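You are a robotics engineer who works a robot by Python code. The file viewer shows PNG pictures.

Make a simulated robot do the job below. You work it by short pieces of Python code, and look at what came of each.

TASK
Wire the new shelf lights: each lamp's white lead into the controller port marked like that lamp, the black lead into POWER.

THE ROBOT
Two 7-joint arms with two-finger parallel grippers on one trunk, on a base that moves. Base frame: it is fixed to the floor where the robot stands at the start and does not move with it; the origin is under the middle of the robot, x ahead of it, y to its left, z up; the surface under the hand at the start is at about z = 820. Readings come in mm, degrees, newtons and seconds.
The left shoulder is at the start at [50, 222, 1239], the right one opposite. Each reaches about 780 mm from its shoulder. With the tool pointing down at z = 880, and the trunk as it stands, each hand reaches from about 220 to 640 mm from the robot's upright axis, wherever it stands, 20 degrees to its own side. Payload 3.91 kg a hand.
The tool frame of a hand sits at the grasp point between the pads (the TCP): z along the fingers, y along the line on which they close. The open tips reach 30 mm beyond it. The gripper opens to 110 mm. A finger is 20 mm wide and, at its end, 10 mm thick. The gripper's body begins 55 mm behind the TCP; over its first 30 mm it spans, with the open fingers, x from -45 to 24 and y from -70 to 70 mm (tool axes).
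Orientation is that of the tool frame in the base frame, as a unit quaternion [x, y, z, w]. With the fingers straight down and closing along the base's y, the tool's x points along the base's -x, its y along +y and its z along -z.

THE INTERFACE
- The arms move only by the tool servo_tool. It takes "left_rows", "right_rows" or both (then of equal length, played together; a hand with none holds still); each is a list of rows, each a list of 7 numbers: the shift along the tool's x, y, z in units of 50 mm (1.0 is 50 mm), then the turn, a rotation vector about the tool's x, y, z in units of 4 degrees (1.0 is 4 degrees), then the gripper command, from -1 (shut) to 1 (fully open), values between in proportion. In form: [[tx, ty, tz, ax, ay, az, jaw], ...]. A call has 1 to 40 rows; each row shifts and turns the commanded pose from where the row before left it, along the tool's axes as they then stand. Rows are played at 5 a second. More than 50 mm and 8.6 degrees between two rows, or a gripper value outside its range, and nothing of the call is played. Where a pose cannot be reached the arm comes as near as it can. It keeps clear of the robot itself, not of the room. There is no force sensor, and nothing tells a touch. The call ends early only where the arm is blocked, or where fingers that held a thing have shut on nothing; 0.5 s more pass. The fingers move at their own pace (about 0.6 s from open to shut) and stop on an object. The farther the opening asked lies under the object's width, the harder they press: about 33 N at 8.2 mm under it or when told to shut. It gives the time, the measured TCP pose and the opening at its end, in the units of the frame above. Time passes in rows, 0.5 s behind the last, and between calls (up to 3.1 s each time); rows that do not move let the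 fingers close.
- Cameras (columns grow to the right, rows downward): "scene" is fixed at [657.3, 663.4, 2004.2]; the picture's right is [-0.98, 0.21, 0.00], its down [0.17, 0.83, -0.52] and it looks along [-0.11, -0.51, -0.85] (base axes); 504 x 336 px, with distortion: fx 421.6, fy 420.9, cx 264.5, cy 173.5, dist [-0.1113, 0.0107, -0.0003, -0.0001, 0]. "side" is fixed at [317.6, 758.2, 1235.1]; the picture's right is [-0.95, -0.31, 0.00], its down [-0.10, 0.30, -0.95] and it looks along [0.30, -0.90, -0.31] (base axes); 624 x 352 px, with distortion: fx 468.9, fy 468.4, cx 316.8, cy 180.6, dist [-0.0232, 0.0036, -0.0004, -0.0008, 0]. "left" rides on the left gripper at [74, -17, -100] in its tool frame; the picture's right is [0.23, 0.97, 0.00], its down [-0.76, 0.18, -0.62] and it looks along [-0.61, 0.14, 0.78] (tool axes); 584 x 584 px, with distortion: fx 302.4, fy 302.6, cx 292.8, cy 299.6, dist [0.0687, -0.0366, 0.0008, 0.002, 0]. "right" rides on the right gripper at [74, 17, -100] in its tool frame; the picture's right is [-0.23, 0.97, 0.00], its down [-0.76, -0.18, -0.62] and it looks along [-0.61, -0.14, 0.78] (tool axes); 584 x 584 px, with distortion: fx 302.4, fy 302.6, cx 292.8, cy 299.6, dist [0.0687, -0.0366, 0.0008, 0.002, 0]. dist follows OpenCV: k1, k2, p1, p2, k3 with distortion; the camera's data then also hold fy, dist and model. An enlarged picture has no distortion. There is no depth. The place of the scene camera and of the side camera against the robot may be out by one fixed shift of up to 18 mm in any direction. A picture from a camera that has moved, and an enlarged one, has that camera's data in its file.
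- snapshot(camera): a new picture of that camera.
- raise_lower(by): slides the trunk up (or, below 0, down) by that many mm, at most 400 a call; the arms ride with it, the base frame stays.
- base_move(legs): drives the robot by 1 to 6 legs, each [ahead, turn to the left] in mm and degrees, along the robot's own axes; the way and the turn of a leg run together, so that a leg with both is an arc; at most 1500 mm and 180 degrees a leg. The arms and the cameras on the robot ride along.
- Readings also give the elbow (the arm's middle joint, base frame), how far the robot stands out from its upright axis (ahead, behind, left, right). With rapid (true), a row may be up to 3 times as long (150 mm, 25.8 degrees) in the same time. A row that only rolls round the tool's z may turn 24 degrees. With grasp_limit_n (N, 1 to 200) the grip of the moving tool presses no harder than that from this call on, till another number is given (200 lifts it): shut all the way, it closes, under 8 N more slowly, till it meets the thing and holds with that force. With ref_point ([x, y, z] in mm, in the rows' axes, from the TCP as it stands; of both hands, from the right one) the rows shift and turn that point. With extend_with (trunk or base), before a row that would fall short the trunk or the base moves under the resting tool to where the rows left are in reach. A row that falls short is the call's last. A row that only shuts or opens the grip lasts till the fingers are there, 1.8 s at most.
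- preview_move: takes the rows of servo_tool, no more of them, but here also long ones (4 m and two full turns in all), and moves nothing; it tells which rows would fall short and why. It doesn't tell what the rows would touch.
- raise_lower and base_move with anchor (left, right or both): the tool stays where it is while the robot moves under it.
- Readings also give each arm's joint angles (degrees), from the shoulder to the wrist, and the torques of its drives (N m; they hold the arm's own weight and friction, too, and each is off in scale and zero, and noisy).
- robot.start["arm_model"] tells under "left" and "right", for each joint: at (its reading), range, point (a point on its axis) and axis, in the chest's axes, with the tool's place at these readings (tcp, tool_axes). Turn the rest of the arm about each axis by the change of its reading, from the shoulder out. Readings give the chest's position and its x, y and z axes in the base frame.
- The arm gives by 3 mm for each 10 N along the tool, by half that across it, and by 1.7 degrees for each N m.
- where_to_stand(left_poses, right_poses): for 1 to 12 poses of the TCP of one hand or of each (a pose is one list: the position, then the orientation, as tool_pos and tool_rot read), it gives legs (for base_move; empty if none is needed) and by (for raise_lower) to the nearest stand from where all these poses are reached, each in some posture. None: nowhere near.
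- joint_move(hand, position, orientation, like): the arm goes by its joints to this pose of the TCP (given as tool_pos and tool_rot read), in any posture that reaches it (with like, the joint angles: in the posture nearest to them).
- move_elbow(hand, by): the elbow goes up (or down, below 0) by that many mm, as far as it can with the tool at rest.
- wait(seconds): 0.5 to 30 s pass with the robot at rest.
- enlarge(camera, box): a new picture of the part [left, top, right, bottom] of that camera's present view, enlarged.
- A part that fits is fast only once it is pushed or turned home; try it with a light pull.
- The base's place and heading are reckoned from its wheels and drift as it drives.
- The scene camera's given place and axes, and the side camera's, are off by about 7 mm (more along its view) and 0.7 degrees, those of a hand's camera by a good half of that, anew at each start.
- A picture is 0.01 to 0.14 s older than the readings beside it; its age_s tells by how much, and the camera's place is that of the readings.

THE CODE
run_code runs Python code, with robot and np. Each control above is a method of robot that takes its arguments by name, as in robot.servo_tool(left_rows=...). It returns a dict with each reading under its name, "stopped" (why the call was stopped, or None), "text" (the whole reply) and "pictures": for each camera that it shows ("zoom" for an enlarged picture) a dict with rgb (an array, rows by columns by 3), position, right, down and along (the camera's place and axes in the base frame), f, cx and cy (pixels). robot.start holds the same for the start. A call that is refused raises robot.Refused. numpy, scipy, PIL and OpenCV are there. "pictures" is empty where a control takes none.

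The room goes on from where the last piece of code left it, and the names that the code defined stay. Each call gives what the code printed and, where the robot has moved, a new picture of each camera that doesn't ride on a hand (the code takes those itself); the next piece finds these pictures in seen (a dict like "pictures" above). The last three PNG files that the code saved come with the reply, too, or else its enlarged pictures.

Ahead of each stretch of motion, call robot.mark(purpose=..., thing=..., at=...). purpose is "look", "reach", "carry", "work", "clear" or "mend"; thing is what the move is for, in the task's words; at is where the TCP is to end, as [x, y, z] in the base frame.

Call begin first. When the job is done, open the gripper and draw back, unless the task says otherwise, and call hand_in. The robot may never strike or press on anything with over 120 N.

Request:
begin()

```text
The code runs in /workdir/runs/start0.
t: 0.0
left_tool_pos: [490.3, 238.9, 1147.7]
left_tool_rot: [0.001, 1.0, 0.0, -0.001]
left_width: 110.0
left_joint angles: [101.6, 45.0, -88.5, 87.6, -82.1, 100.1, -136.6]
left_joint torques: [13.62, -0.74, 4.14, 0.08, -0.01, -0.03, -0.17]
left_elbow: [271.4, 419.0, 1284.9]
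right_tool_pos: [516.1, -206.9, 1000.5]
right_tool_rot: [0.0, 1.0, 0.0, 0.0]
right_width: 110.1
right_joint angles: [52.5, 23.7, -35.5, 81.5, 46.5, -114.6, 30.9]
right_joint torques: [15.08, 1.02, 3.54, 3.05, 0.12, -0.1, 0.02]
right_elbow: [281.9, -334.6, 1081.1]
trunk travel left (down, up): [-481.0, 2.0]
robot x, y, heading: [1.4, -2.5, 0.0]
stands out: [564.0, 293.0, 482.0, 404.0]
chest position: [0.6, -0.3, 1237.5]
chest axes: [[1.0, 0.0, 0.0], [0.0, 1.0, 0.0], [0.0, 0.0, 1.0]]
at 0 s; pictures: scene, side
```

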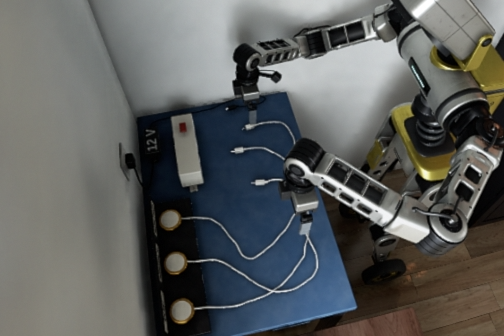

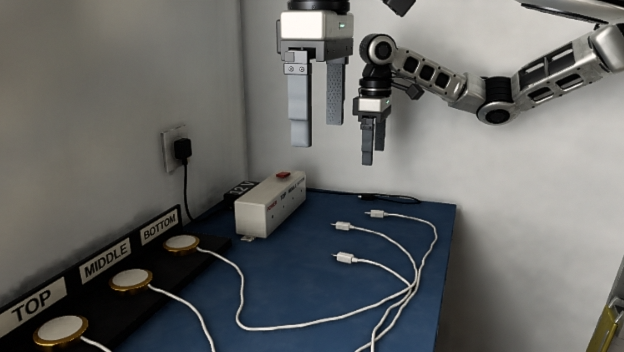

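```python
from PIL import Image
import numpy as np
def save(p,name):
    Image.fromarray(np.asarray(p['rgb']).astype('uint8')).save(name)
print(robot.start.keys())
print(robot.start['arm_model'])
a=robot.snapshot(camera='left'); b=robot.snapshot(camera='right')
print(a['text'])
save(a['pictures']['left'],'l0.png'); save(b['pictures']['right'],'r0.png')
L0=a['pictures']['left'];R0=b['pictures']['right']
print({k:v for k,v in R0.items() if k!='rgb'})
z=robot.enlarge(camera='side',box=[215,150,345,250]); save(z['pictures']['zoom'],'z0.png')
print({k:v for k,v in z['pictures']['zoom'].items() if k!='rgb'})
```

```text
dict_keys(['stopped', 'text', 't', 'left_tool_pos', 'left_tool_rot', 'left_width', 'left_joint angles', 'left_joint torques', 'left_elbow', 'right_tool_pos', 'right_tool_rot', 'right_width', 'right_joint angles', 'right_joint torques', 'right_elbow', 'trunk travel left (down, up)', 'robot x, y, heading', 'stands out', 'chest position', 'chest axes', 'pictures', 'arm_model'])
{'left': {'at': [101.65, 45.02, -88.47, 87.56, -82.08, 100.06, -136.61], 'range': [[-66.0, 170.0], [-23.0, 147.0], [-147.0, 147.0], [2.0, 144.0], [-164.0, 164.0], [-115.0, 115.0], [-172.0, 172.0]], 'point': [[50.0, 157.8, 0.0], [50.0, 222.2, 0.0], [111.8, 285.4, 12.7], [269.8, 418.6, 45.8], [349.0, 371.1, 64.7], [489.2, 238.7, 98.9], [489.2, 238.7, 43.9]], 'axis': [[0.0, -1.0, 0.0], [-0.2019, 0.0, 0.9794], [-0.6923, -0.7073, -0.1427], [0.2203, -0.0188, -0.9753], [-0.716, 0.6759, -0.1748], [0.6865, 0.7272, -0.0003], [0.0001, 0.0002, 1.0]], 'slides': [False, False, False, False, False, False, False], 'tcp': [489.2, 238.7, -91.1], 'tool_axes': [[-1.0, -0.0007, 0.0001], [-0.0007, 1.0, -0.0002], [-0.0001, -0.0002, -1.0]]}, 'right': {'at': [52.5, 23.72, -35.53, 81.54, 46.54, -114.57, 30.9], 'range':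 [[-66.0, 170.0], [-23.0, 147.0], [-147.0, 147.0], [2.0, 144.0], [-164.0, 164.0], [-115.0, 115.0], [-172.0, 172.0]], 'point': [[50.0, -157.8, 0.0], [50.0, -222.2, 0.0], [114.8, -258.2, -49.8], [279.8, -331.3, -155.8], [364.0, -297.8, -130.0], [516.9, -206.3, -48.6], [516.9, -206.3, -103.6]], 'axis': [[0.0, -1.0, 0.0], [-0.6088, 0.0, -0.7933], [0.7263, -0.4023, -0.5574], [0.0941, -0.745, 0.6604], [0.7803, 0.4671, 0.4158], [0.5135, -0.8581, 0.0003], [0.0002, -0.0003, -1.0]], 'slides': [False, False, False, False, False, False, False], 'tcp': [516.9, -206.4, -238.6], 'tool_axes': [[-1.0, 0.0001, -0.0002], [0.0001, 1.0, -0.0003], [0.0002, -0.0003, -1.0]]}}
taken
{'position': array([ 440.9, -188.8, 1100.8]), 'right': array([2.271e-01, 9.739e-01, 3.000e-04]), 'down': array([ 0.7609, -0.1776,  0.6241]), 'along': array([ 0.6078, -0.1416, -0.7814]), 'f': 302.4, 'cx': 292.8, 'cy': 299.6, 'fy': 302.6, 'dist': array([ 0.0687, -0.0366,  0.0008,  0.002 ,  0.    ]), 'model': 'radial', 'age_s': 0.029}
{'position': array([ 317.6,  758.2, 1235.1]), 'right': array([-0.9497, -0.3132,  0.    ]), 'down': array([-0.0977,  0.2962, -0.9501]), 'along': array([ 0.2975, -0.9023, -0.3119]), 'f': 1637.4, 'cx': 440.5, 'cy': 106.9, 'age_s': 0.058}
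at 0 s; pictures: l0.png, r0.png, z0.png
```

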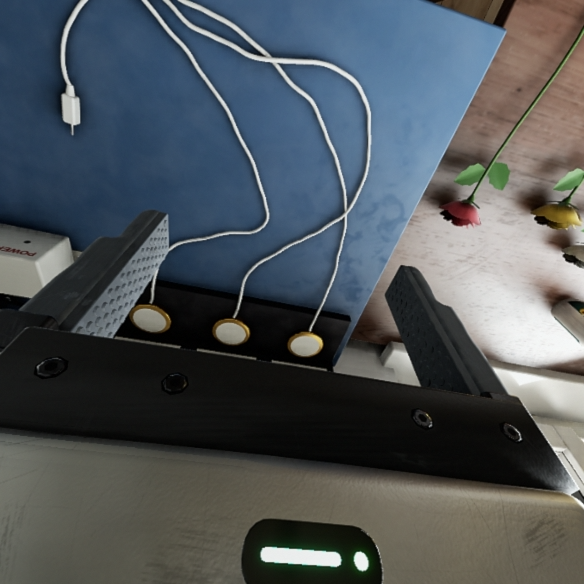

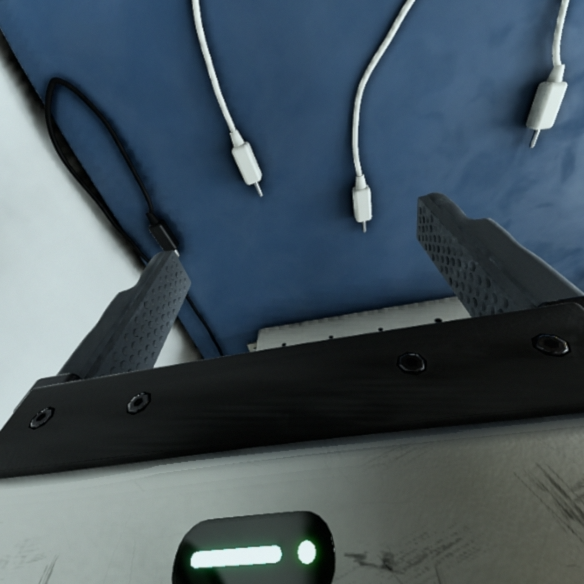

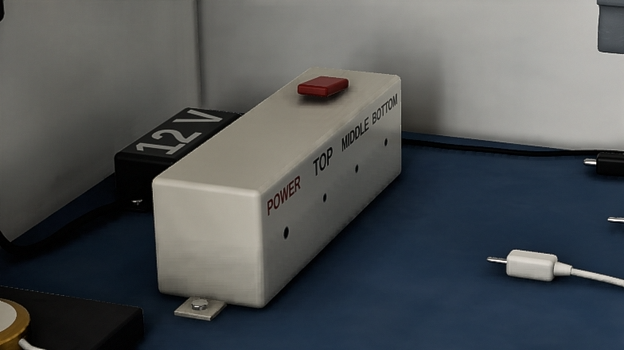

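```python
def enl(cam,box,name=None):
    z=robot.enlarge(camera=cam,box=box)['pictures']['zoom']
    if name: save(z,name)
    return z
Z1=enl('scene',[130,80,370,240],'z1.png')
Z2=enl('scene',[140,176,380,336],'z2.png')
Z3=enl('side',[310,180,470,352],'z3.png')
print(Z1['rgb'].shape,Z3['rgb'].shape)
```

```text
(332, 504, 3) (350, 624, 3)
at 0 s; pictures: z1.png, z2.png, z3.png
```

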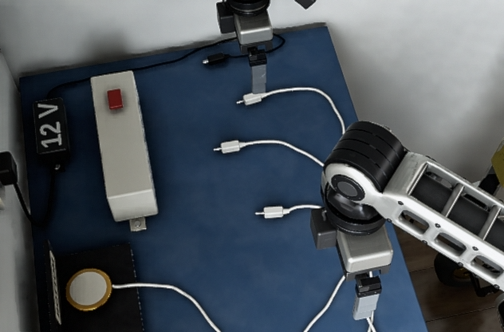

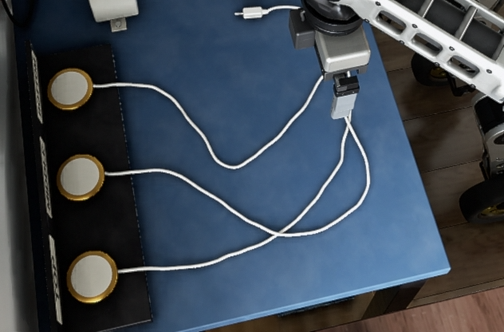

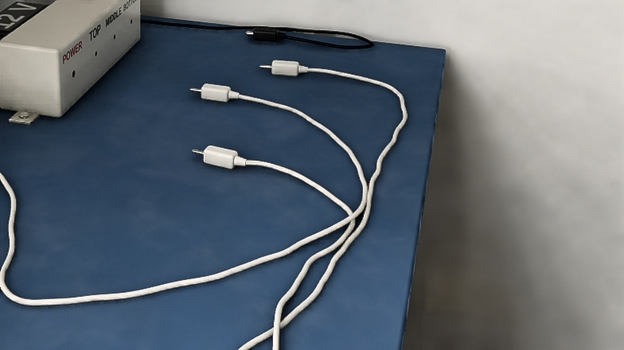

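```python
Z4=enl('side',[370,255,450,315],'z1.png')
Z5=enl('side',[340,292,440,352],'z2.png')
Z6=enl('left',[110,0,390,280],'z3.png')
```

```text
at 0 s; pictures: z1.png, z2.png, z3.png
```

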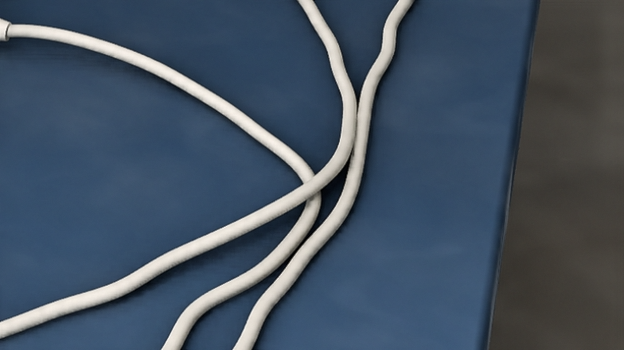

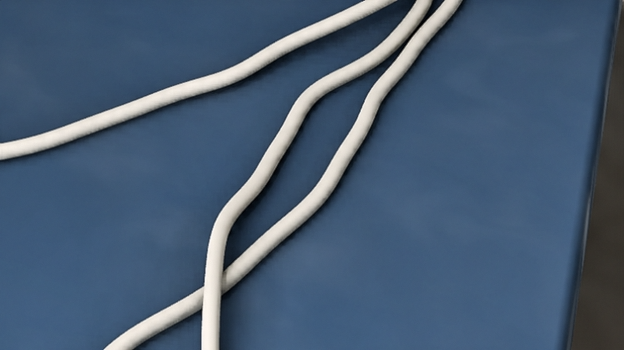

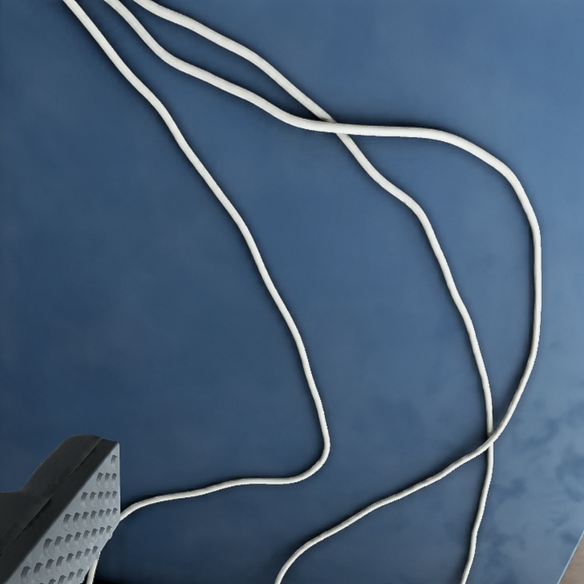

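```python
import cv2
from scipy.spatial.transform import Rotation as Rot
def ray(p,u,v):
    if 'dist' in p:
        K=np.array([[p['f'],0,p['cx']],[0,p.get('fy',p['f']),p['cy']],[0,0,1]])
        x,y=cv2.undistortPoints(np.array([[[u,v]]],float),K,np.array(p['dist'],float))[0,0]
    else:
        x=(u-p['cx'])/p['f']; y=(v-p['cy'])/p.get('fy',p['f'])
    d=np.array(p['right'])*x+np.array(p['down'])*y+np.array(p['along'])
    return np.array(p['position'],float),d/np.linalg.norm(d)
def onz(p,u,v,z):
    o,d=ray(p,u,v); return o+d*(z-o[2])/d[2]
def tri(*obs):
    A=np.zeros((3,3));b=np.zeros(3);rs=[]
    for p,u,v in obs:
        o,d=ray(p,u,v);M=np.eye(3)-np.outer(d,d);A+=M;b+=M@o;rs.append((o,M))
    X=np.linalg.solve(A,b)
    return X.round(1),[round(float(np.linalg.norm(M@(X-o))),1) for o,M in rs]
def proj(p,X):
    d=np.array(X,float)-p['position']; x=d@p['right']/(d@p['along']); y=d@p['down']/(d@p['along'])
    if 'dist' in p:
        k1,k2,p1,p2,k3=p['dist']; r2=x*x+y*y; s=1+k1*r2+k2*r2*r2+k3*r2**3
        x,y=x*s+2*p1*x*y+p2*(r2+2*x*x), y*s+p1*(r2+2*y*y)+2*p2*x*y
    return np.array([p['f']*x+p['cx'],p.get('fy',p['f'])*y+p['cy']])
S1=enl('side',[225,165,329,245],'z1.png')
S2=enl('side',[310,185,430,270],'z2.png')
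C1=enl('scene',[150,100,290,200],'z3.png')
print(S1['rgb'].shape,S2['rgb'].shape,C1['rgb'].shape)
```

```text
(350, 624, 3) (350, 624, 3) (332, 504, 3)
at 0 s; pictures: z1.png, z2.png, z3.png
```

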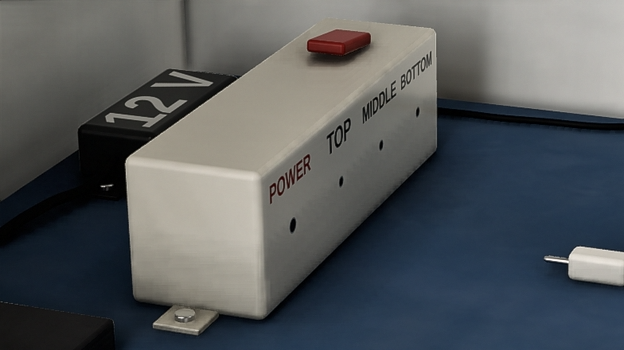

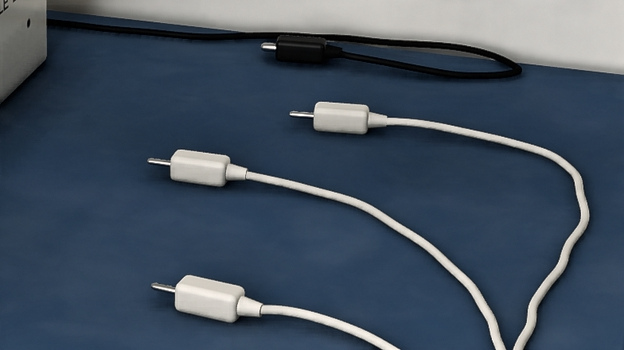

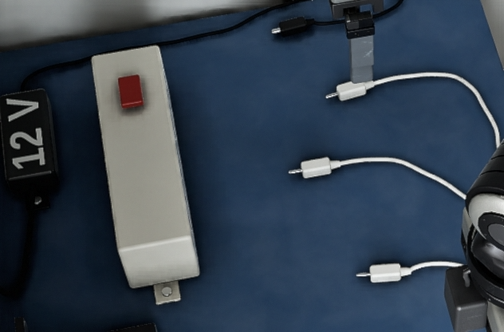

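```python
RA=enl('right',[220,110,400,290],'z1.png')
RB=enl('right',[240,220,480,460],'z2.png')
LA=enl('left',[0,70,230,300],'z3.png')
```

```text
at 0 s; pictures: z1.png, z2.png, z3.png
```

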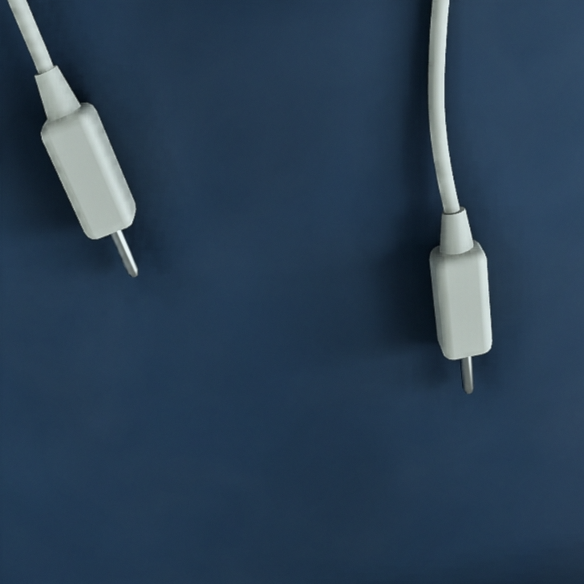

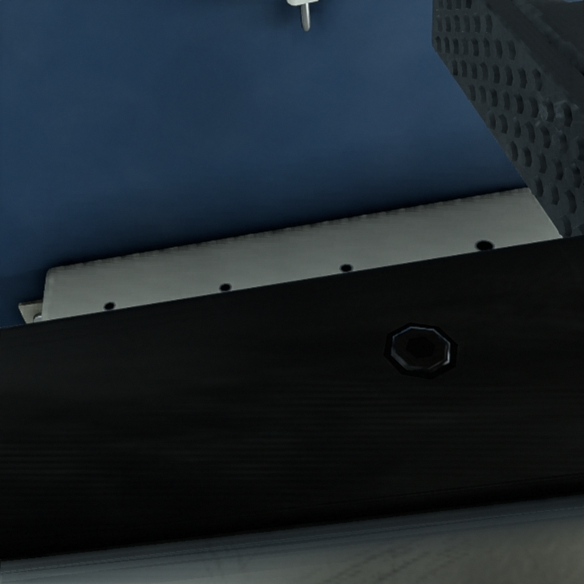

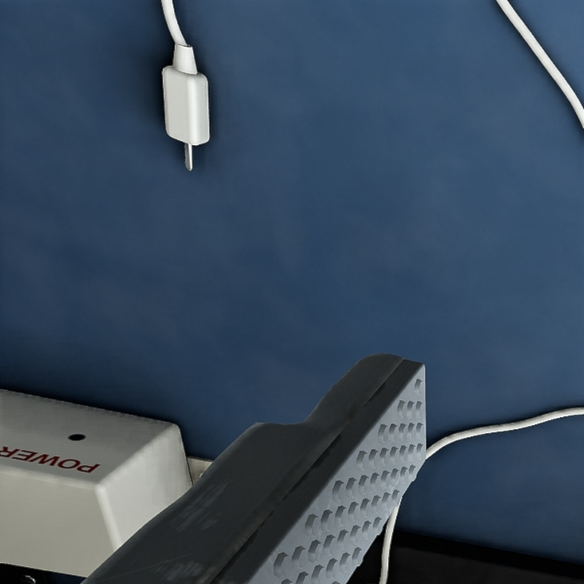

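```python
RC=enl('right',[484,50,584,150+10],'z1.png')
RD=enl('right',[110,180,230,300],'z2.png')
print('POWER',tri((RB,485,245.5),(LA,77,437)),tri((RB,485,245.5),(S1,293,225)),tri((LA,77,437),(S1,293,225)))
for n,a,b in [('TOP',(346,268),(341,181.5)),('MID',(225,287.5),(381,145.5)),('BOT',(109.5,306),(418,112))]:
    print(n,tri((RB,*a),(S1,*b)))
print('tipA',tri((LA,190,170),(R0,532,147)),tri((LA,190,170),(S2,151,285)),tri((C1,357,274),(S2,151,285)))
print('tipB',tri((RA,469,394),(S2,147,160)),tri((RA,469,394),(C1,289,172)),tri((C1,289,172),(S2,147,160)))
print('tipC',tri((RA,135,277),(S2,289,113)),tri((RA,135,277),(C1,326,96)))
print('rearB',tri((RA,453,210),(S2,246,174)), 'rearC',tri((RA,46,70),(S2,387,121)))
print('tipK',tri((C1,272,31),(S2,261,45)))
print('corner bottom front far',tri((RB,47,268),(S1,437,150)))
print('corner top near front',tri((C1,191,236),(S1,261,177)),'bottom',tri((C1,199,275),(S1,265,319)))
```

```text
POWER (array([695. , -88.5, 860.9]), [3.8, 3.8]) (array([695.4, -86.3, 853.7]), [1.2, 1.2]) (array([ 704.5, -100.7,  848. ]), [3.8, 3.8])
TOP (array([ 695.2, -147.5,  853.7]), [1.3, 1.3])
MID (array([ 694.9, -203.3,  853.9]), [1.4, 1.4])
BOT (array([ 694. , -258.8,  854.5]), [1.5, 1.5])
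tipA (array([546.6, -18.1, 832.8]), [4.3, 4.3]) (array([552.5, -29.3, 815.5]), [4.2, 4.2]) (array([552.4, -30.9, 812.1]), [3.8, 3.8])
tipB (array([ 588.1, -151.1,  824.2]), [1.3, 1.3]) (array([ 597.6, -153.6,  820.8]), [6.4, 6.4]) (array([ 597.1, -167.1,  813.6]), [5.6, 5.6])
tipC (array([ 530.7, -239.7,  824.2]), [1.3, 1.3]) (array([ 541.2, -245.7,  816.4]), [7.5, 7.5])
rearB (array([ 533.3, -150.6,  823.5]), [0.9, 0.9]) rearC (array([ 476. , -246.4,  823.4]), [1.2, 1.2])
tipK (array([ 582.2, -360.6,  814.2]), [7.9, 7.9])
corner bottom front far (array([ 695.4, -293.6,  819.1]), [1.4, 1.4])
corner top near front (array([705.5, -64.7, 882.7]), [4.6, 4.6]) bottom (array([706.8, -65.5, 808.4]), [4.9, 4.9])
at 0 s; pictures: z1.png, z2.png
```

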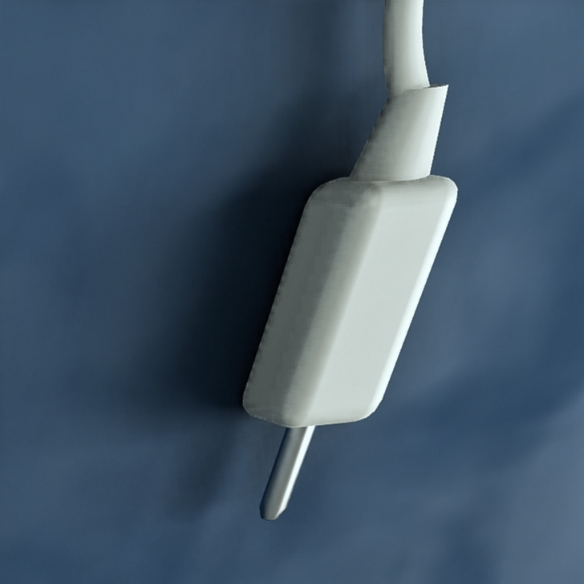

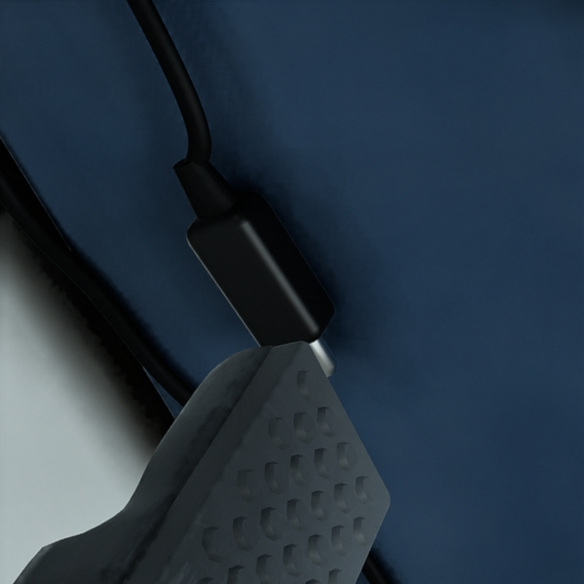

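```python
C2=enl('scene',[290,90,504,300],'z1.png')
C3=enl('scene',[60,0,400,226],'z2.png')
S3=enl('side',[380,120,624,352],'z3.png')
sc=robot.start['pictures']['scene']; sd=robot.start['pictures']['side']
print('table corners',onz(sc,286,92,812),onz(sc,357,306,812),onz(sc,136,118,812),onz(sd,456,205,816),onz(L0,505,29,818))
print('right edge',onz(R0,0,30,818),onz(R0,120,245,818))
q=[0,1,0,0]
P=[[677,-86,878]+q,[677,-259,878]+q,[500,-243,850]+q,[520,-25,850]+q,[550,-350,850]+q]
print(robot.where_to_stand(right_poses=P)['text'])
def Rtool(yaw=0,tilt=0):
    return (Rot.from_euler('z',yaw,degrees=True)*Rot.from_euler('y',-tilt,degrees=True)*Rot.from_quat([0,1,0,0]))
for t in (10,15,20,30):
    q=list(Rtool(0,t).as_quat()); print(t,Rtool(0,t).apply([0,0,1]).round(2))
    P=[[677,-86,878]+q,[677,-259,878]+q,[500,-243,850]+q,[520,-25,850]+q,[550,-350,850]+q]
    print(robot.where_to_stand(right_poses=P)['text'])
```

```text
table corners [ 352.44012245 -393.16459384  812.        ] [341.50753067 429.38530176 812.        ] [ 918.1936548  -385.06068276  812.        ] [ 328.79077748 -377.84344942  816.        ] [346.77650414 432.39918347 818.        ]
right edge [ 379.94260162 -384.80488967  818.        ] [ 550.16405421 -397.28543607  818.        ]
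legs: [[0.0, -90.0], [75.0, 0.0], [0.0, 150.0]]
by: -100.0
10 [ 0.17  0.   -0.98]
legs: [[0.0, 60.0]]
by: -100.0
15 [ 0.26  0.   -0.97]
legs: [[0.0, 30.0]]
by: -200.0
20 [ 0.34  0.   -0.94]
legs: [[0.0, 30.0]]
by: -100.0
30 [ 0.5   0.   -0.87]
legs: [[0.0, 30.0]]
by: -100.0
at 0 s; pictures: scene, side, z1.png, z2.png, z3.png
```

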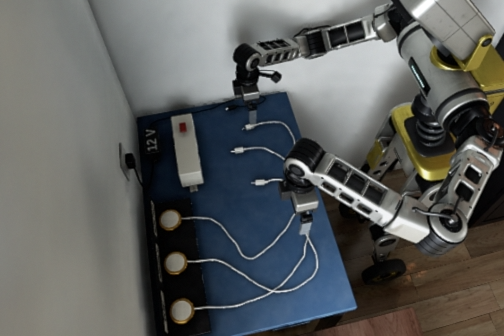

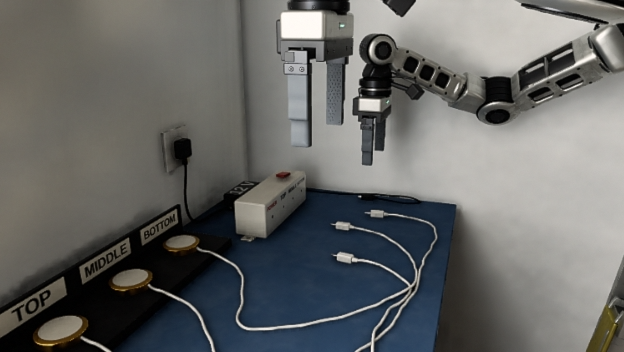

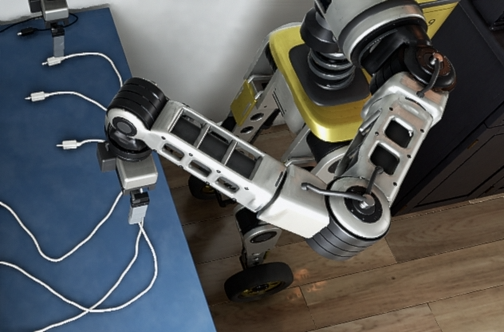

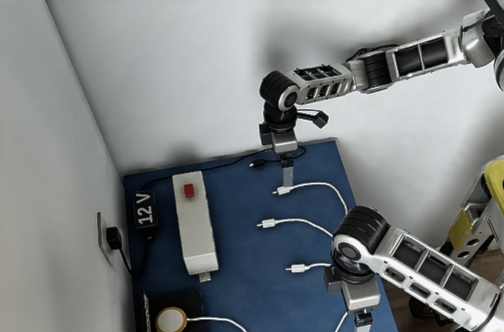

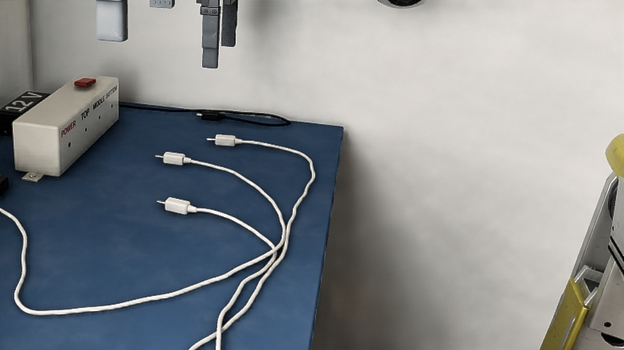

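```python
def inter2(a,b):
    (o1,d1),(o2,d2)=a,b
    t=np.linalg.solve(np.array([d1[:2],-d2[:2]]).T,(o2-o1)[:2]); return o1+d1*t[0]
print('wall corner',inter2(ray(C3,48,0),ray(sd,243,90)),inter2(ray(C3,115,160),ray(S1,186,40)))
print('floor/wall',onz(C2,225,122,0),onz(C2,170,135,0))
print('wheel',onz(C2,224,288,90),onz(C2,293,272,90),onz(C2,188,180,90))
am=robot.start['arm_model']['right']
def fk(q,am=am):
    T=np.eye(4);pts=[]
    for i in range(7):
        p=np.array(am['point'][i]);a=np.array(am['axis'][i]);a=a/np.linalg.norm(a)
        pts.append((T@np.r_[p,1])[:3])
        R=Rot.from_rotvec(a*np.radians(q[i]-am['at'][i])).as_matrix()
        M=np.eye(4);M[:3,:3]=R;M[:3,3]=p-R@p;T=T@M
    return (T@np.r_[am['tcp'],1])[:3],T[:3,:3]@np.array(am['tool_axes']).T,np.array(pts)
pts=fk(am['at'])[2]
print(np.linalg.norm(pts[3]-pts[1]),np.linalg.norm(pts[5]-pts[3]))
for e in (2,20,40,60):
    q=list(am['at']);q[3]=e;p=fk(q)[2];print(e,np.linalg.norm(p[5]-p[1]))
C4=enl('scene',[270,170,440,336],'z1.png')
C5=enl('scene',[300,130,420,230],'z2.png')
```

```text
wall corner [ 936.39852041 -450.61808936 1280.40142239] [ 936.00928214 -456.99112013  799.6578569 ]
floor/wall [-149.60321206 -468.72947571    0.        ] [  68.0015121  -456.18333785    0.        ]
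wheel [ 86.68709104 158.38011187  90.        ] [-140.44167239  154.06794546   90.        ] [  84.93318175 -221.858575     90.        ]
298.3026818518399 288.67499025720946
2 586.2198468066234
20 583.6682968027726
40 563.9967758243331
60 527.1939629505931
at 0 s; pictures: z1.png, z2.png
```

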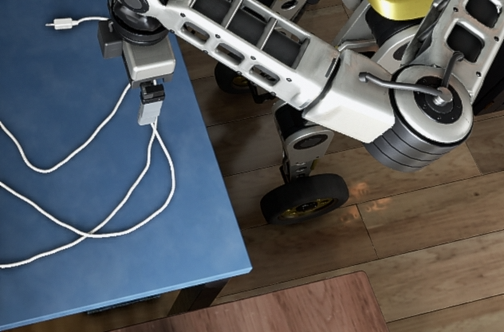

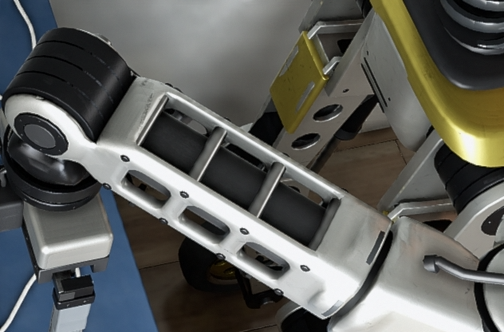

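```python
r=robot.preview_move(right_rows=[[2.9,-0.7,3.0,0,0,0,1]])
print(r['text']); print([k for k in r])
print('cabinet floor line',onz(C2,392,214,0),onz(C2,503,196,0), 'cabinet',onz(C2,478,3,800))
print('brown table',onz(C4,366,271,750),onz(C4,366,271,450),onz(C4,107,331,750), onz(L0,503,30,750),onz(L0,516,0,750))
for z in (700,800,900): print('pelvis',z,onz(C2,270,35,z),onz(C2,325,140,z),onz(C2,457,3,z))
print('pelvis corner',tri((C2,271,40),(S3,606,150)),'knee',tri((C5,302,35),(S3,571,279)))
C6=enl('scene',[384,0,504,240],'z1.png')
L1=enl('left',[340,0,584,420],'z2.png')
C7=enl('scene',[250,230,504,336],'z3.png')
```

```text
every row is in reach
['stopped', 'text', 'every row is in reach', 'pictures']
cabinet floor line [-5.89175803e+02  6.07522425e+00  2.27373675e-13] [-1000.0077743     22.45713928     0.        ] cabinet [-575.12411763 -226.89424507  800.        ]
brown table [158.66008073 459.6731186  750.        ] [ 39.3872568  410.94240227 450.        ] [562.0549517  462.51138492 750.        ] [337.50091483 463.84308436 750.        ] [309.07704805 462.19009335 750.        ]
pelvis 700 [ -74.52512022 -310.49987599  700.        ] [-85.52998983  24.54288119 700.        ] [-620.77270102 -312.71951562  700.        ]
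pelvis 800 [ -18.4121682  -235.82575576  800.        ] [-28.57323551  73.52747855 800.        ] [-522.77602099 -237.87520373  800.        ]
pelvis 900 [  37.70078382 -161.15163554  900.        ] [ 28.38351881 122.51207591 900.        ] [-424.77934095 -163.03089185  900.        ]
pelvis corner (array([  35.1, -142.7,  907.5]), [8.8, 8.8]) knee (array([  33.2, -177. ,  709.4]), [12.0, 12.0])
at 0 s; pictures: scene, side, z1.png, z2.png, z3.png
```

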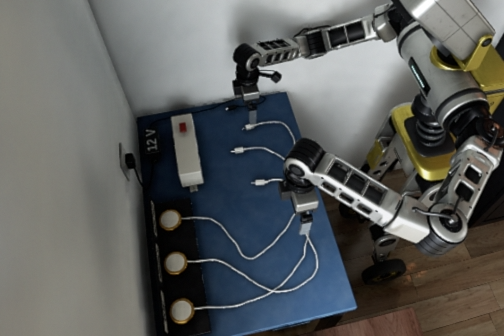

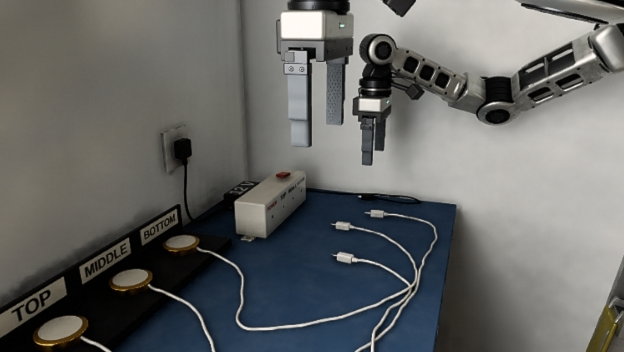

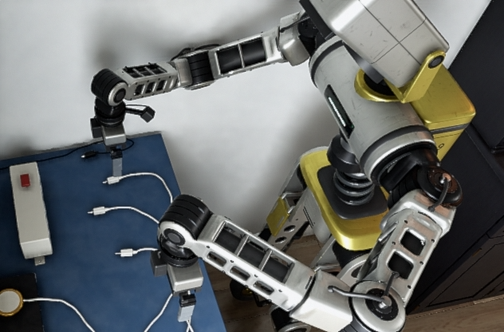

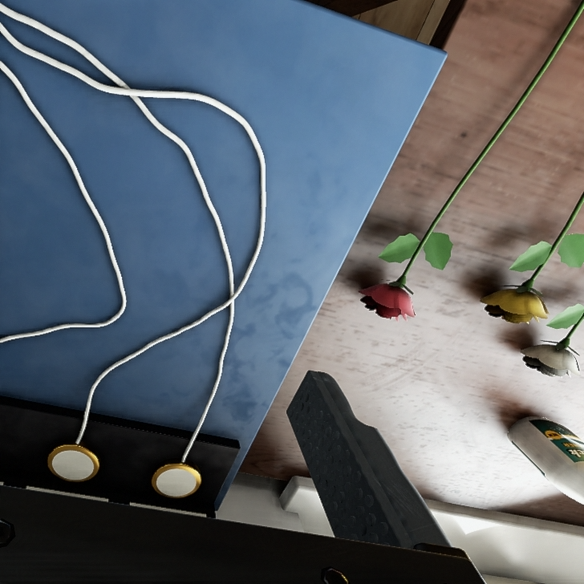

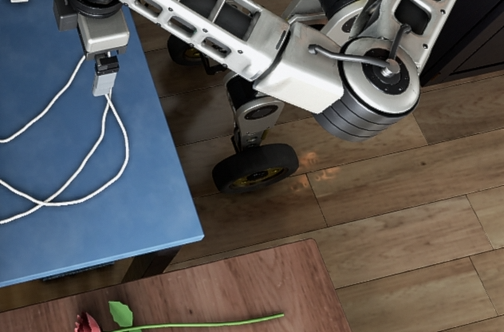

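```python
ST=dict(robot.start)
def toolpose(st=None):
    st=st or ST
    return np.array(st['right_tool_pos'],float),Rot.from_quat(st['right_tool_rot'])
def zoomat(cam,uv,k=6,name=None):
    W,H={'right':(584,584),'left':(584,584),'side':(624,352),'scene':(504,336)}[cam]
    w,h=W/k,H/k
    l=min(max(uv[0]-w/2,0),W-w);t=min(max(uv[1]-h/2,0),H-h)
    return enl(cam,[int(round(l)),int(round(t)),int(round(l+w)),int(round(t+h))],name)
def blob(p,uv,r=25):
    g=np.asarray(p['rgb']).astype(float).mean(2);g=cv2.GaussianBlur(g,(0,0),0.8)
    u,v=int(round(uv[0])),int(round(uv[1]));u0,v0=max(u-r,0),max(v-r,0)
    w=g[v0:v+r+1,u0:u+r+1]
    th=(np.percentile(w,70)+w.min())/2
    n,lab,stt,cen=cv2.connectedComponentsWithStats((w<th).astype('uint8'))
    best=None
    for i in range(1,n):
        x,y,ww,hh,a=stt[i]
        if x==0 or y==0 or x+ww==w.shape[1] or y+hh==w.shape[0] or a<6: continue
        c=cen[i]+[u0,v0];d=np.linalg.norm(c-uv)
        if best is None or d<best[0]: best=(d,c,(ww,hh,a))
    return (None,None) if best is None else (best[1],best[2])
PORT={'POWER':np.array([695.4,-86.3,853.7]),'TOP':np.array([695.2,-147.5,853.7]),'MIDDLE':np.array([694.9,-203.3,853.9]),'BOTTOM':np.array([694,-258.8,854.5])}
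OBS=[];SOBS={}
for n,X in PORT.items():
    z=zoomat('right',proj(R0,X));c,s=blob(z,proj(z,X),45);print(n,c,s)
    if c is not None: OBS.append((0,n,z,c,toolpose()))
    c,s=blob(S1,proj(S1,X),14);print('  side',c,s);SOBS[n]=(S1,c)
F1=zoomat('right',(168,265),6,'z1.png');F2=zoomat('right',(435,212),6,'z2.png')
K1=zoomat('side',(380,197),6,'z3.png')
p,R=toolpose()
for F,s in ((F1,-1),(F2,1)):
    print([proj(F,p+R.apply([x,s*y,30])).round() for x,y in ((-10,55),(10,55),(10,65))])
```

```text
POWER None None
  side [292.46875  224.859375] (np.int32(6), np.int32(14), np.int32(64))
TOP None None
  side [340.67857143 181.10714286] (np.int32(4), np.int32(9), np.int32(28))
MIDDLE None None
  side [380.73076923 144.84615385] (np.int32(4), np.int32(9), np.int32(26))
BOTTOM None None
  side [417.04761905 111.61904762] (np.int32(3), np.int32(8), np.int32(21))
[array([457., 459.]), array([357., 274.]), array([248., 297.])]
[array([132., 528.]), array([132., 298.]), array([271., 269.])]
at 0 s; pictures: z1.png, z2.png, z3.png
```

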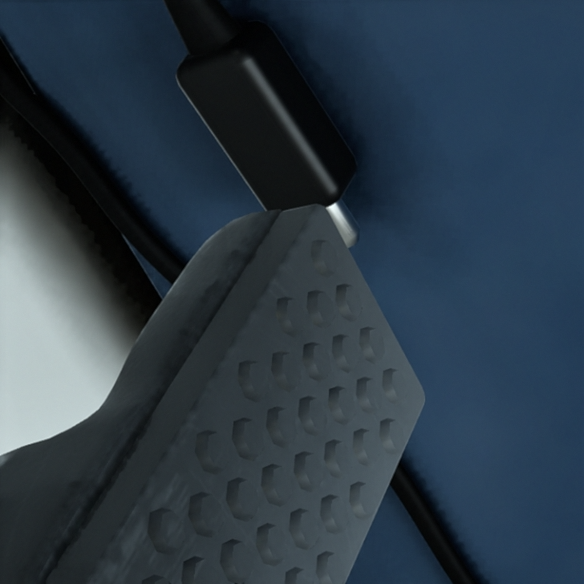

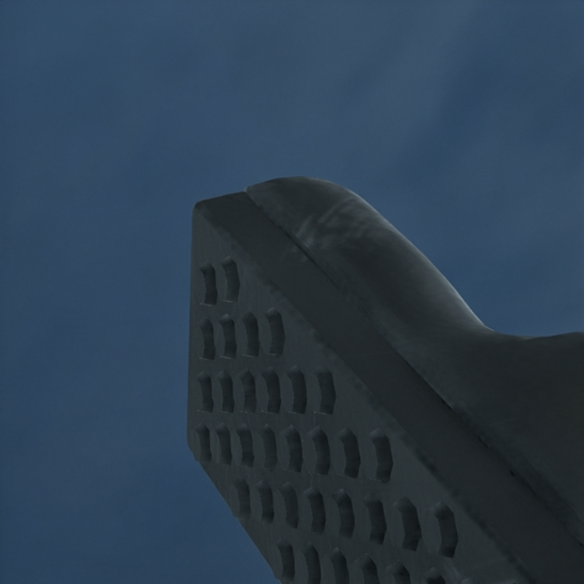

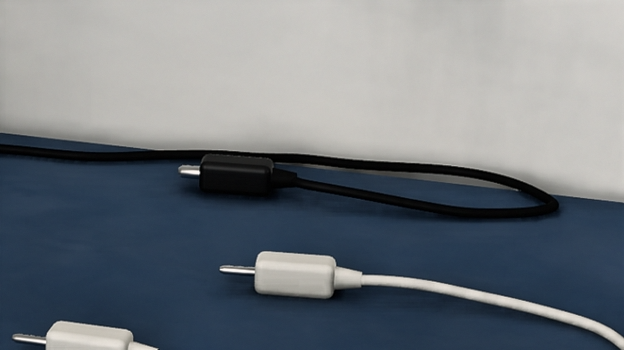

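```python
def onplane_tool(pic,u,v,pose,axis,val):
    p,R=pose;o,d=ray(pic,u,v);o=R.inv().apply(o-p);d=R.inv().apply(d)
    return o+d*(val-o[axis])/d[axis]
P0=toolpose()
for F,uv,y in ((F1,(426,400),-55),(F1,(322,203),-55),(F2,(188,452),55),(F2,(194,202),55)):
    print(onplane_tool(F,*uv,P0,1,y).round(1))
print(P0[1].inv().apply(F1['position']-P0[0]))
G1=zoomat('side',(372,140),5,'z1.png')
for x in (-10,10):
    for y in (55,65,-55): print(x,y,proj(G1,p+R.apply([x,y,30])).round())
G2=zoomat('side',(310,95),2.5,'z2.png')
pl=np.array(ST['left_tool_pos']);Rl=Rot.from_quat(ST['left_tool_rot'])
for x in (-10,10):
    for y in (55,65,-55): print('L',x,y,proj(G2,pl+Rl.apply([x,y,30])).round())
z=zoomat('right',proj(R0,(PORT['TOP']+PORT['MIDDLE'])/2),3,'z3.png');RP0=z
for n,X in PORT.items():
    print(n,proj(z,X),blob(z,proj(z,X),16))
```

```text
[ -3.3 -55.   30.1]
[ 16.6 -55.   30.5]
[ 4.2 55.  16.5]
[22.6 55.  16.3]
[  75.2   18.1 -100.3]
-10 55 [246. 285.]
-10 65 [241. 291.]
-10 -55 [302. 222.]
10 55 [294. 289.]
10 65 [289. 295.]
10 -55 [346. 225.]
L -10 55 [264. 289.]
L -10 65 [256. 294.]
L -10 -55 [341. 243.]
L 10 55 [308. 292.]
L 10 65 [300. 297.]
L 10 -55 [378. 245.]
POWER [542.00252274 254.16380699] (None, None)
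TOP [370.70936441 281.52398578] (None, None)
MIDDLE [221.83233462 305.46883276] (None, None)
BOTTOM [ 79.61006981 327.99582046] (None, None)
at 0 s; pictures: z1.png, z2.png, z3.png
```

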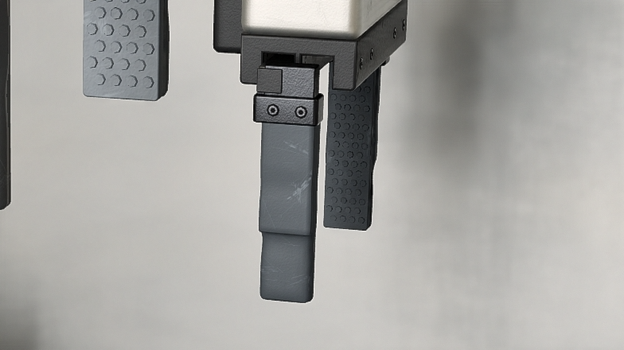

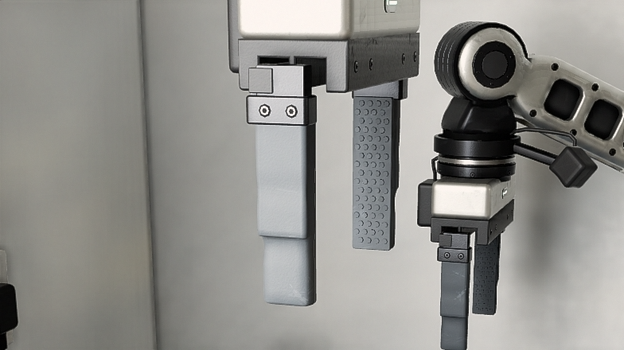

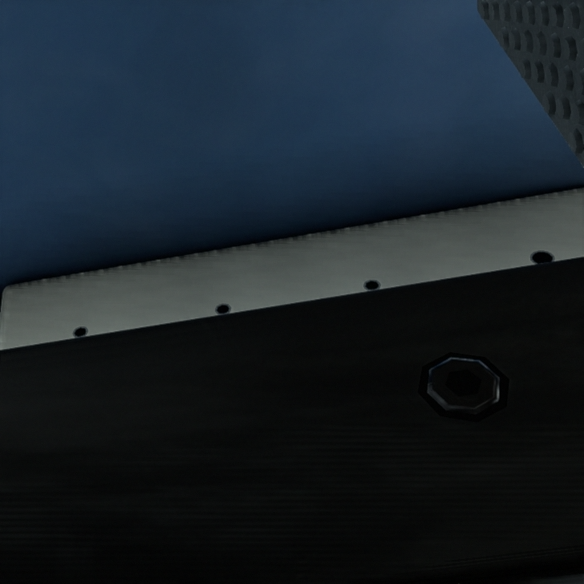

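```python
from scipy.optimize import least_squares
def norm_xy(p,u,v):
    if 'dist' in p:
        K=np.array([[p['f'],0,p['cx']],[0,p.get('fy',p['f']),p['cy']],[0,0,1]])
        return cv2.undistortPoints(np.array([[[u,v]]],float),K,np.array(p['dist'],float))[0,0]
    return np.array([(u-p['cx'])/p['f'],(v-p['cy'])/p.get('fy',p['f'])])
def axes(p): return Rot.from_matrix(np.array([p['right'],p['down'],p['along']]).T)
Rdown=Rot.from_quat([0,1,0,0])
NOM={'side':(np.array(sd['position']),axes(sd)),'scene':(np.array(sc['position']),axes(sc)),
     'left':(np.array(L0['position']),axes(L0)),'right':(np.array([74,17,-100.]),Rdown.inv()*axes(R0))}
STN={0:(np.array([516.2,-206.4,1000.3]),Rdown,0)}   # pos, rot, base epoch
OB=[]
FIXT={'f-f':[-9.7,-55,29.8],'f-r':[9.7,-55,29.8],'f+f':[-9.7,55,29.8],'f+r':[9.7,55,29.8],'fn':[0,63,29.5],'ff':[0,-55,30]}
FIXW={'Lfn':pl+Rl.apply([0,63,29.5]),'Lff':pl+Rl.apply([0,-55,30])}
PTS={k:v.copy() for k,v in PORT.items()}
PTS.update(tipA=np.array([552,-28,820.]),tipB=np.array([590,-151,820.]),tipC=np.array([531,-240,820.]),tipK=np.array([580,-355,820.]),rearB=np.array([533,-150,820.]),rearC=np.array([476,-246,820.]),rearA=np.array([497,-25,820.]),rearK=np.array([525,-355,820.]))
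def add(cam,pic,uv,name,stn=0,sig=0.3): OB.append((cam,norm_xy(pic,*uv),name,stn,sig))
add('right',F1,(426,400),'f-f');add('right',F1,(322,203),'f-r');add('right',F2,(188,452),'f+f');add('right',F2,(194,202),'f+r')
add('side',G1,(284.5,301),'fn',0,.6);add('side',G1,(345,228.5),'ff',0,.6)
add('side',G2,(286,304),'Lfn',0,1.);add('side',G2,(371,249),'Lff',0,1.)
for n,uv in (('POWER',(541.8,258)),('TOP',(371.5,285)),('MIDDLE',(222.5,309)),('BOTTOM',(80,331.5))):
    add('right',RP0,uv,n,0,.4);add('side',S1,SOBS[n][1],n,0,.4)
add('left',LA,(77,437),'POWER',0,.7);add('left',LA,(190,170),'tipA',0,.7);add('left',LA,(183,46),'rearA',0,1)
add('right',RC,(269,519),'tipA',0,.5);add('right',RA,(469,394),'tipB',0,.5);add('right',RA,(135,277),'tipC',0,.5)
add('right',RC,(418,93),'rearA',0,.8);add('right',RA,(453,210),'rearB',0,.8);add('right',RA,(46,70),'rearC',0,.8);add('right',RD,(192,165),'rearK',0,.8)
for n,uv in (('tipA',(151,285)),('tipB',(147,160)),('tipC',(289,113)),('rearA',(261,310)),('rearB',(246,174)),('rearC',(387,121))): add('side',S2,uv,n,0,.7)
add('side',K1,(178,170),'tipK',0,.7);add('side',K1,(297,180),'rearK',0,.8)
for n,uv in (('tipA',(357,274)),('tipB',(289,172)),('tipC',(326,96)),('tipK',(272,31))): add('scene',C1,uv,n,0,1)
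CAMS=['right','side','left','scene']
PRI={'right':(5,.5),'side':(12,.7),'left':(5,.5),'scene':(12,.7)}
def BA(verbose=True):
    global CAL,SP,EP
    names=[n for n in PTS if any(o[2]==n for o in OB)];st=list(STN)
    def unpack(x):
        cal={c:(NOM[c][0]+x[6*i:6*i+3],NOM[c][1]*Rot.from_rotvec(np.radians(x[6*i+3:6*i+6]))) for i,c in enumerate(CAMS)}
        e=x[24:30];k=30;sp={}
        Re=Rot.from_rotvec(np.radians(e[3:]));c0=np.array([620,-170,870.])
        for s in st:
            p,R,ep=STN[s];p=p+x[k:k+3];R=Rot.from_rotvec(np.radians(x[k+3:k+6]))*R;k+=6
            if ep: p=Re.apply(p-c0)+c0+e[:3];R=Re*R
            sp[s]=(p,R)
        pts={n:x[k+3*i:k+3*i+3] for i,n in enumerate(names)}
        return cal,sp,pts,(e[:3],Re,c0)
    def res(x):
        cal,sp,pts,_=unpack(x);r=[]
        for cam,xy,n,s,sig in OB:
            p,R=sp[s]
            if n in FIXT: X=p+R.apply(FIXT[n])
            elif n in FIXW: X=FIXW[n]
            elif n.startswith('T:'): X=p+R.apply(pts[n])
            else: X=pts[n]
            o,Rc=cal[cam]
            if cam=='right': o=p+R.apply(o);Rc=R*Rc
            d=Rc.inv().apply(X-o);r+=list((d[:2]-xy*d[2])/sig)
        for i,c in enumerate(CAMS): r+=list(x[6*i:6*i+3]/PRI[c][0])+list(x[6*i+3:6*i+6]/PRI[c][1])
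        r+=list(x[24:30]/[5,5,.5,.1,.1,1.5])
        for j in range(len(st)): r+=list(x[30+6*j:33+6*j]/.6)+list(x[33+6*j:36+6*j]/.12)
        return np.array(r)
    x0=np.r_[np.zeros(30+6*len(st)),np.concatenate([PTS[n] for n in names])]
    s=least_squares(res,x0,loss='soft_l1',f_scale=2)
    CAL,SP,pts,EP=unpack(s.x);PTS.update({k:v.copy() for k,v in pts.items()})
    if verbose:
        for i,c in enumerate(CAMS): print(c,s.x[6*i:6*i+6].round(2))
        print('epoch',s.x[24:30].round(2))
        for n in names: print(n,PTS[n].round(1))
        r=s.fun[:2*len(OB)].reshape(-1,2)
        print('rms',r.std().round(2),[(o[0],o[2],o[3],q.round(1)) for o,q in zip(OB,r) if np.abs(q).max()>2])
BA()
```

```text
right [-7.34 -1.98  4.16 -0.12  0.17 -0.12]
side [  9.12 -23.6    0.88  -0.31  -0.29  -0.26]
left [ 0.44 -1.21 -2.15  0.31  0.36 -0.21]
scene [-0.03 -8.49 -5.49 -0.16  0.31  0.71]
epoch [-0. -0.  0.  0.  0.  0.]
POWER [700.4 -90.4 855.7]
TOP [ 700.3 -150.   855.7]
MIDDLE [ 700.2 -204.7  855.8]
BOTTOM [ 700.2 -259.3  855.8]
tipA [551.7 -20.5 827. ]
tipB [ 594.9 -153.9  827.5]
tipC [ 538.9 -240.3  828. ]
tipK [ 579.9 -342.9  826.7]
rearB [ 541.1 -153.6  827.4]
rearC [ 485.4 -246.7  827.9]
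rearA [499.1 -13.9 827. ]
rearK [ 530.8 -344.2  828.1]
rms 0.35 []
at 0 s; pictures: none, as the robot has not moved
```

```python
from scipy.spatial.transform import Slerp
CMD=[STN[0][0].copy(),Rdown,1.0]
def jaw(w): return float(np.clip(w/55-1,-1,1))
def path(wps,Rend=None,jend=None,step=28,blend=25,nmin=2,rspan=(0,1),jspan=(0,1)):
    P=[CMD[0]]+[np.array(w,float) for w in wps];pts=[P[0]]
    for i in range(1,len(P)-1):
        a,b,c=P[i-1],P[i],P[i+1];la,lc=np.linalg.norm(a-b),np.linalg.norm(c-b)
        ra=min(blend,la*(.8 if i==1 else .5));rc=min(blend,lc*(.8 if i==len(P)-2 else .5))
        s,e=b+(a-b)/la*ra,b+(c-b)/lc*rc
        pts+=[(1-t)**2*s+2*t*(1-t)*b+t*t*e for t in np.linspace(0,1,15)]
    pts=np.array(pts+[P[-1]]);S=np.r_[0,np.cumsum(np.linalg.norm(np.diff(pts,axis=0),axis=1)+1e-9)]
    R0_=CMD[1];R1=Rend if Rend is not None else R0_;j0=CMD[2];j1=j0 if jend is None else jend
    ang=np.degrees((R0_.inv()*R1).magnitude())
    n=int(max(nmin,np.ceil(S[-1]*1.57/step),np.ceil(ang*1.57/6/(rspan[1]-rspan[0]))))
    sl=Slerp([0,1],Rot.concatenate([R0_,R1]));out=[]
    for k in range(1,n+1):
        f=(1-np.cos(np.pi*k/n))/2
        fr=np.clip((f-rspan[0])/(rspan[1]-rspan[0]),0,1);fj=np.clip((f-jspan[0])/(jspan[1]-jspan[0]),0,1)
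        out.append((np.array([np.interp(f*S[-1],S,pts[:,i]) for i in range(3)]),sl(fr),j0+(j1-j0)*fj))
    return out
def torows(poses):
    p,R=CMD[0],CMD[1];rows=[]
    for q,Q,j in poses:
        rows.append([float(v) for v in np.r_[R.inv().apply(q-p)/50,np.degrees((R.inv()*Q).as_rotvec())/4,j]]);p,R=q,Q
    return rows
def report(r):
    global ST
    ST=r;p,R=toolpose()
    print('stopped',r['stopped'],'t',r['t'],'pos',p,'-cmd',(p-CMD[0]).round(1),'rot-cmd',np.degrees((R*CMD[1].inv()).as_rotvec()).round(2),'w',r['right_width'])
    print('  elbow',r['right_elbow'],'q',r['right_joint angles'],'tq',r['right_joint torques'],'base',r['robot x, y, heading'],'chest',r['chest position'])
def play(poses,**kw):
    r=robot.servo_tool(right_rows=torows(poses),**kw)
    CMD[:]=[poses[-1][0].copy(),poses[-1][1],poses[-1][2]]
    report(r);return r
robot.mark(purpose='reach',thing="BOTTOM lamp's white lead",at=[564,-154,915])
r=play(path([[564,-154,915]],jend=jaw(44)))
print(r['text'])
H1=robot.snapshot(camera='right')['pictures']['right'];save(H1,'z1.png');print(H1['position'])
```

```text
stopped None t 1.9 pos [ 566.  -154.6  913.6] -cmd [ 2.  -0.6 -1.4] rot-cmd [-0.11  0.34  0.  ] w 44.1
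  elbow [304.2, -274.1, 1089.8] q [57.0, 12.6, -46.6, 55.1, 43.9, -95.9, 27.4] tq [16.38, -0.01, 3.18, 3.13, 0.03, 0.04, -0.04] base [1.4, -2.5, 0.0] chest [0.6, -0.3, 1237.6]
t: 1.9
left_tool_pos: [490.3, 238.9, 1147.7]
left_tool_rot: [0.001, 1.0, 0.0, -0.001]
left_width: 110.0
left_joint angles: [101.6, 45.0, -88.5, 87.6, -82.1, 100.1, -136.6]
left_joint torques: [13.43, -0.5, 4.43, -0.23, 0.05, 0.03, -0.2]
left_elbow: [271.4, 419.0, 1284.9]
right_tool_pos: [566.0, -154.6, 913.6]
right_tool_rot: [0.0, 1.0, -0.001, -0.003]
right_width: 44.1
right_joint angles: [57.0, 12.6, -46.6, 55.1, 43.9, -95.9, 27.4]
right_joint torques: [16.38, -0.01, 3.18, 3.13, 0.03, 0.04, -0.04]
right_elbow: [304.2, -274.1, 1089.8]
right joints allow a turn about the tool's z of: [170.0, -200.0]
trunk travel left (down, up): [-481.0, 2.0]
robot x, y, heading: [1.4, -2.5, 0.0]
stands out: [612.0, 293.0, 482.0, 347.0]
chest position: [0.6, -0.3, 1237.6]
chest axes: [[1.0, 0.0, 0.0], [0.0, 1.0, 0.0], [0.0, 0.0, 1.0]]
[ 490.2 -136.2 1013.8]
at 2 s; pictures: scene, side, z1.png
```

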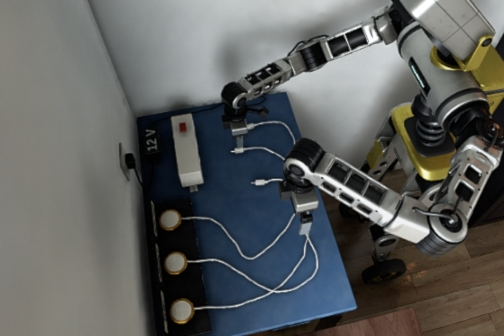

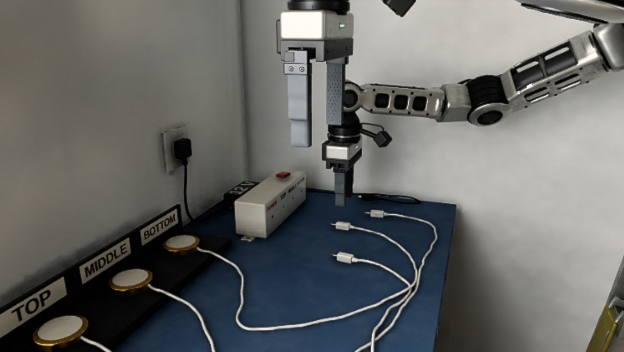

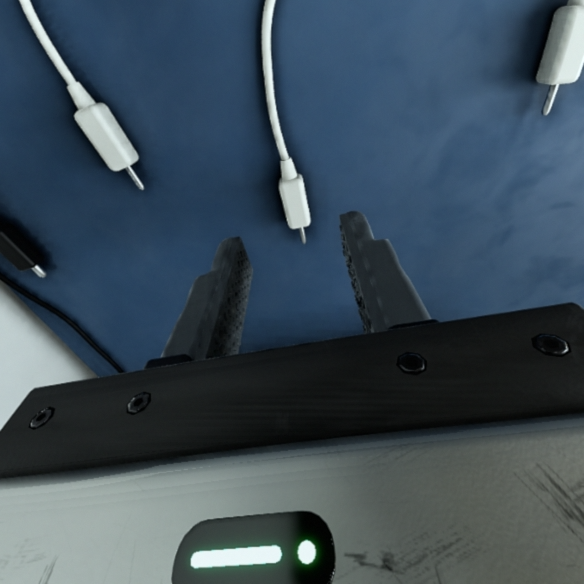

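```python
def campose(pic):
    R=axes(pic)*NOM['right'][1].inv();return np.array(pic['position'])-R.apply(NOM['right'][0]),R
def cal(pic,cam,pose=None):
    o,R=CAL[cam]
    if cam=='right': o=pose[0]+pose[1].apply(o);R=pose[1]*R
    M=R.as_matrix();q=dict(pic);q.update(position=o,right=M[:,0],down=M[:,1],along=M[:,2]);return q
cp=campose(H1);print(cp[0],np.degrees((cp[1]*Rdown.inv()).as_rotvec()))
f_=fk(ST['right_joint angles']);print(f_[0]+ST['chest position'],np.degrees((Rot.from_matrix(f_[1])*Rdown.inv()).as_rotvec()))
P1=toolpose()
HB=zoomat('right',(295,205),5,'z1.png');HC=zoomat('right',(110,135),4,'z2.png');HK=zoomat('right',(40,250),6,'z3.png')
HA=zoomat('right',(550,70),4);SF1=zoomat('side',(345,208),6);HF=zoomat('right',(295,240),3.5)
for pic,ns in ((HB,('tipB','rearB')),(HC,('tipC','rearC')),(HK,('tipK',))):
    for n in ns: print(n,proj(cal(pic,'right',P1),PTS[n]).round())
```

```text
[ 563.55144792 -153.63630274  913.39810542] [-0.16887938  0.35200954 -0.10961993]
[ 565.81572741 -154.11188987  912.96109298] [-0.20167027  0.22716473 -0.09040755]
tipB [338. 475.]
rearB [243.  49.]
tipC [411. 498.]
rearC [131.  73.]
tipK [241. 443.]
at 2 s; pictures: z1.png, z2.png, z3.png
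```

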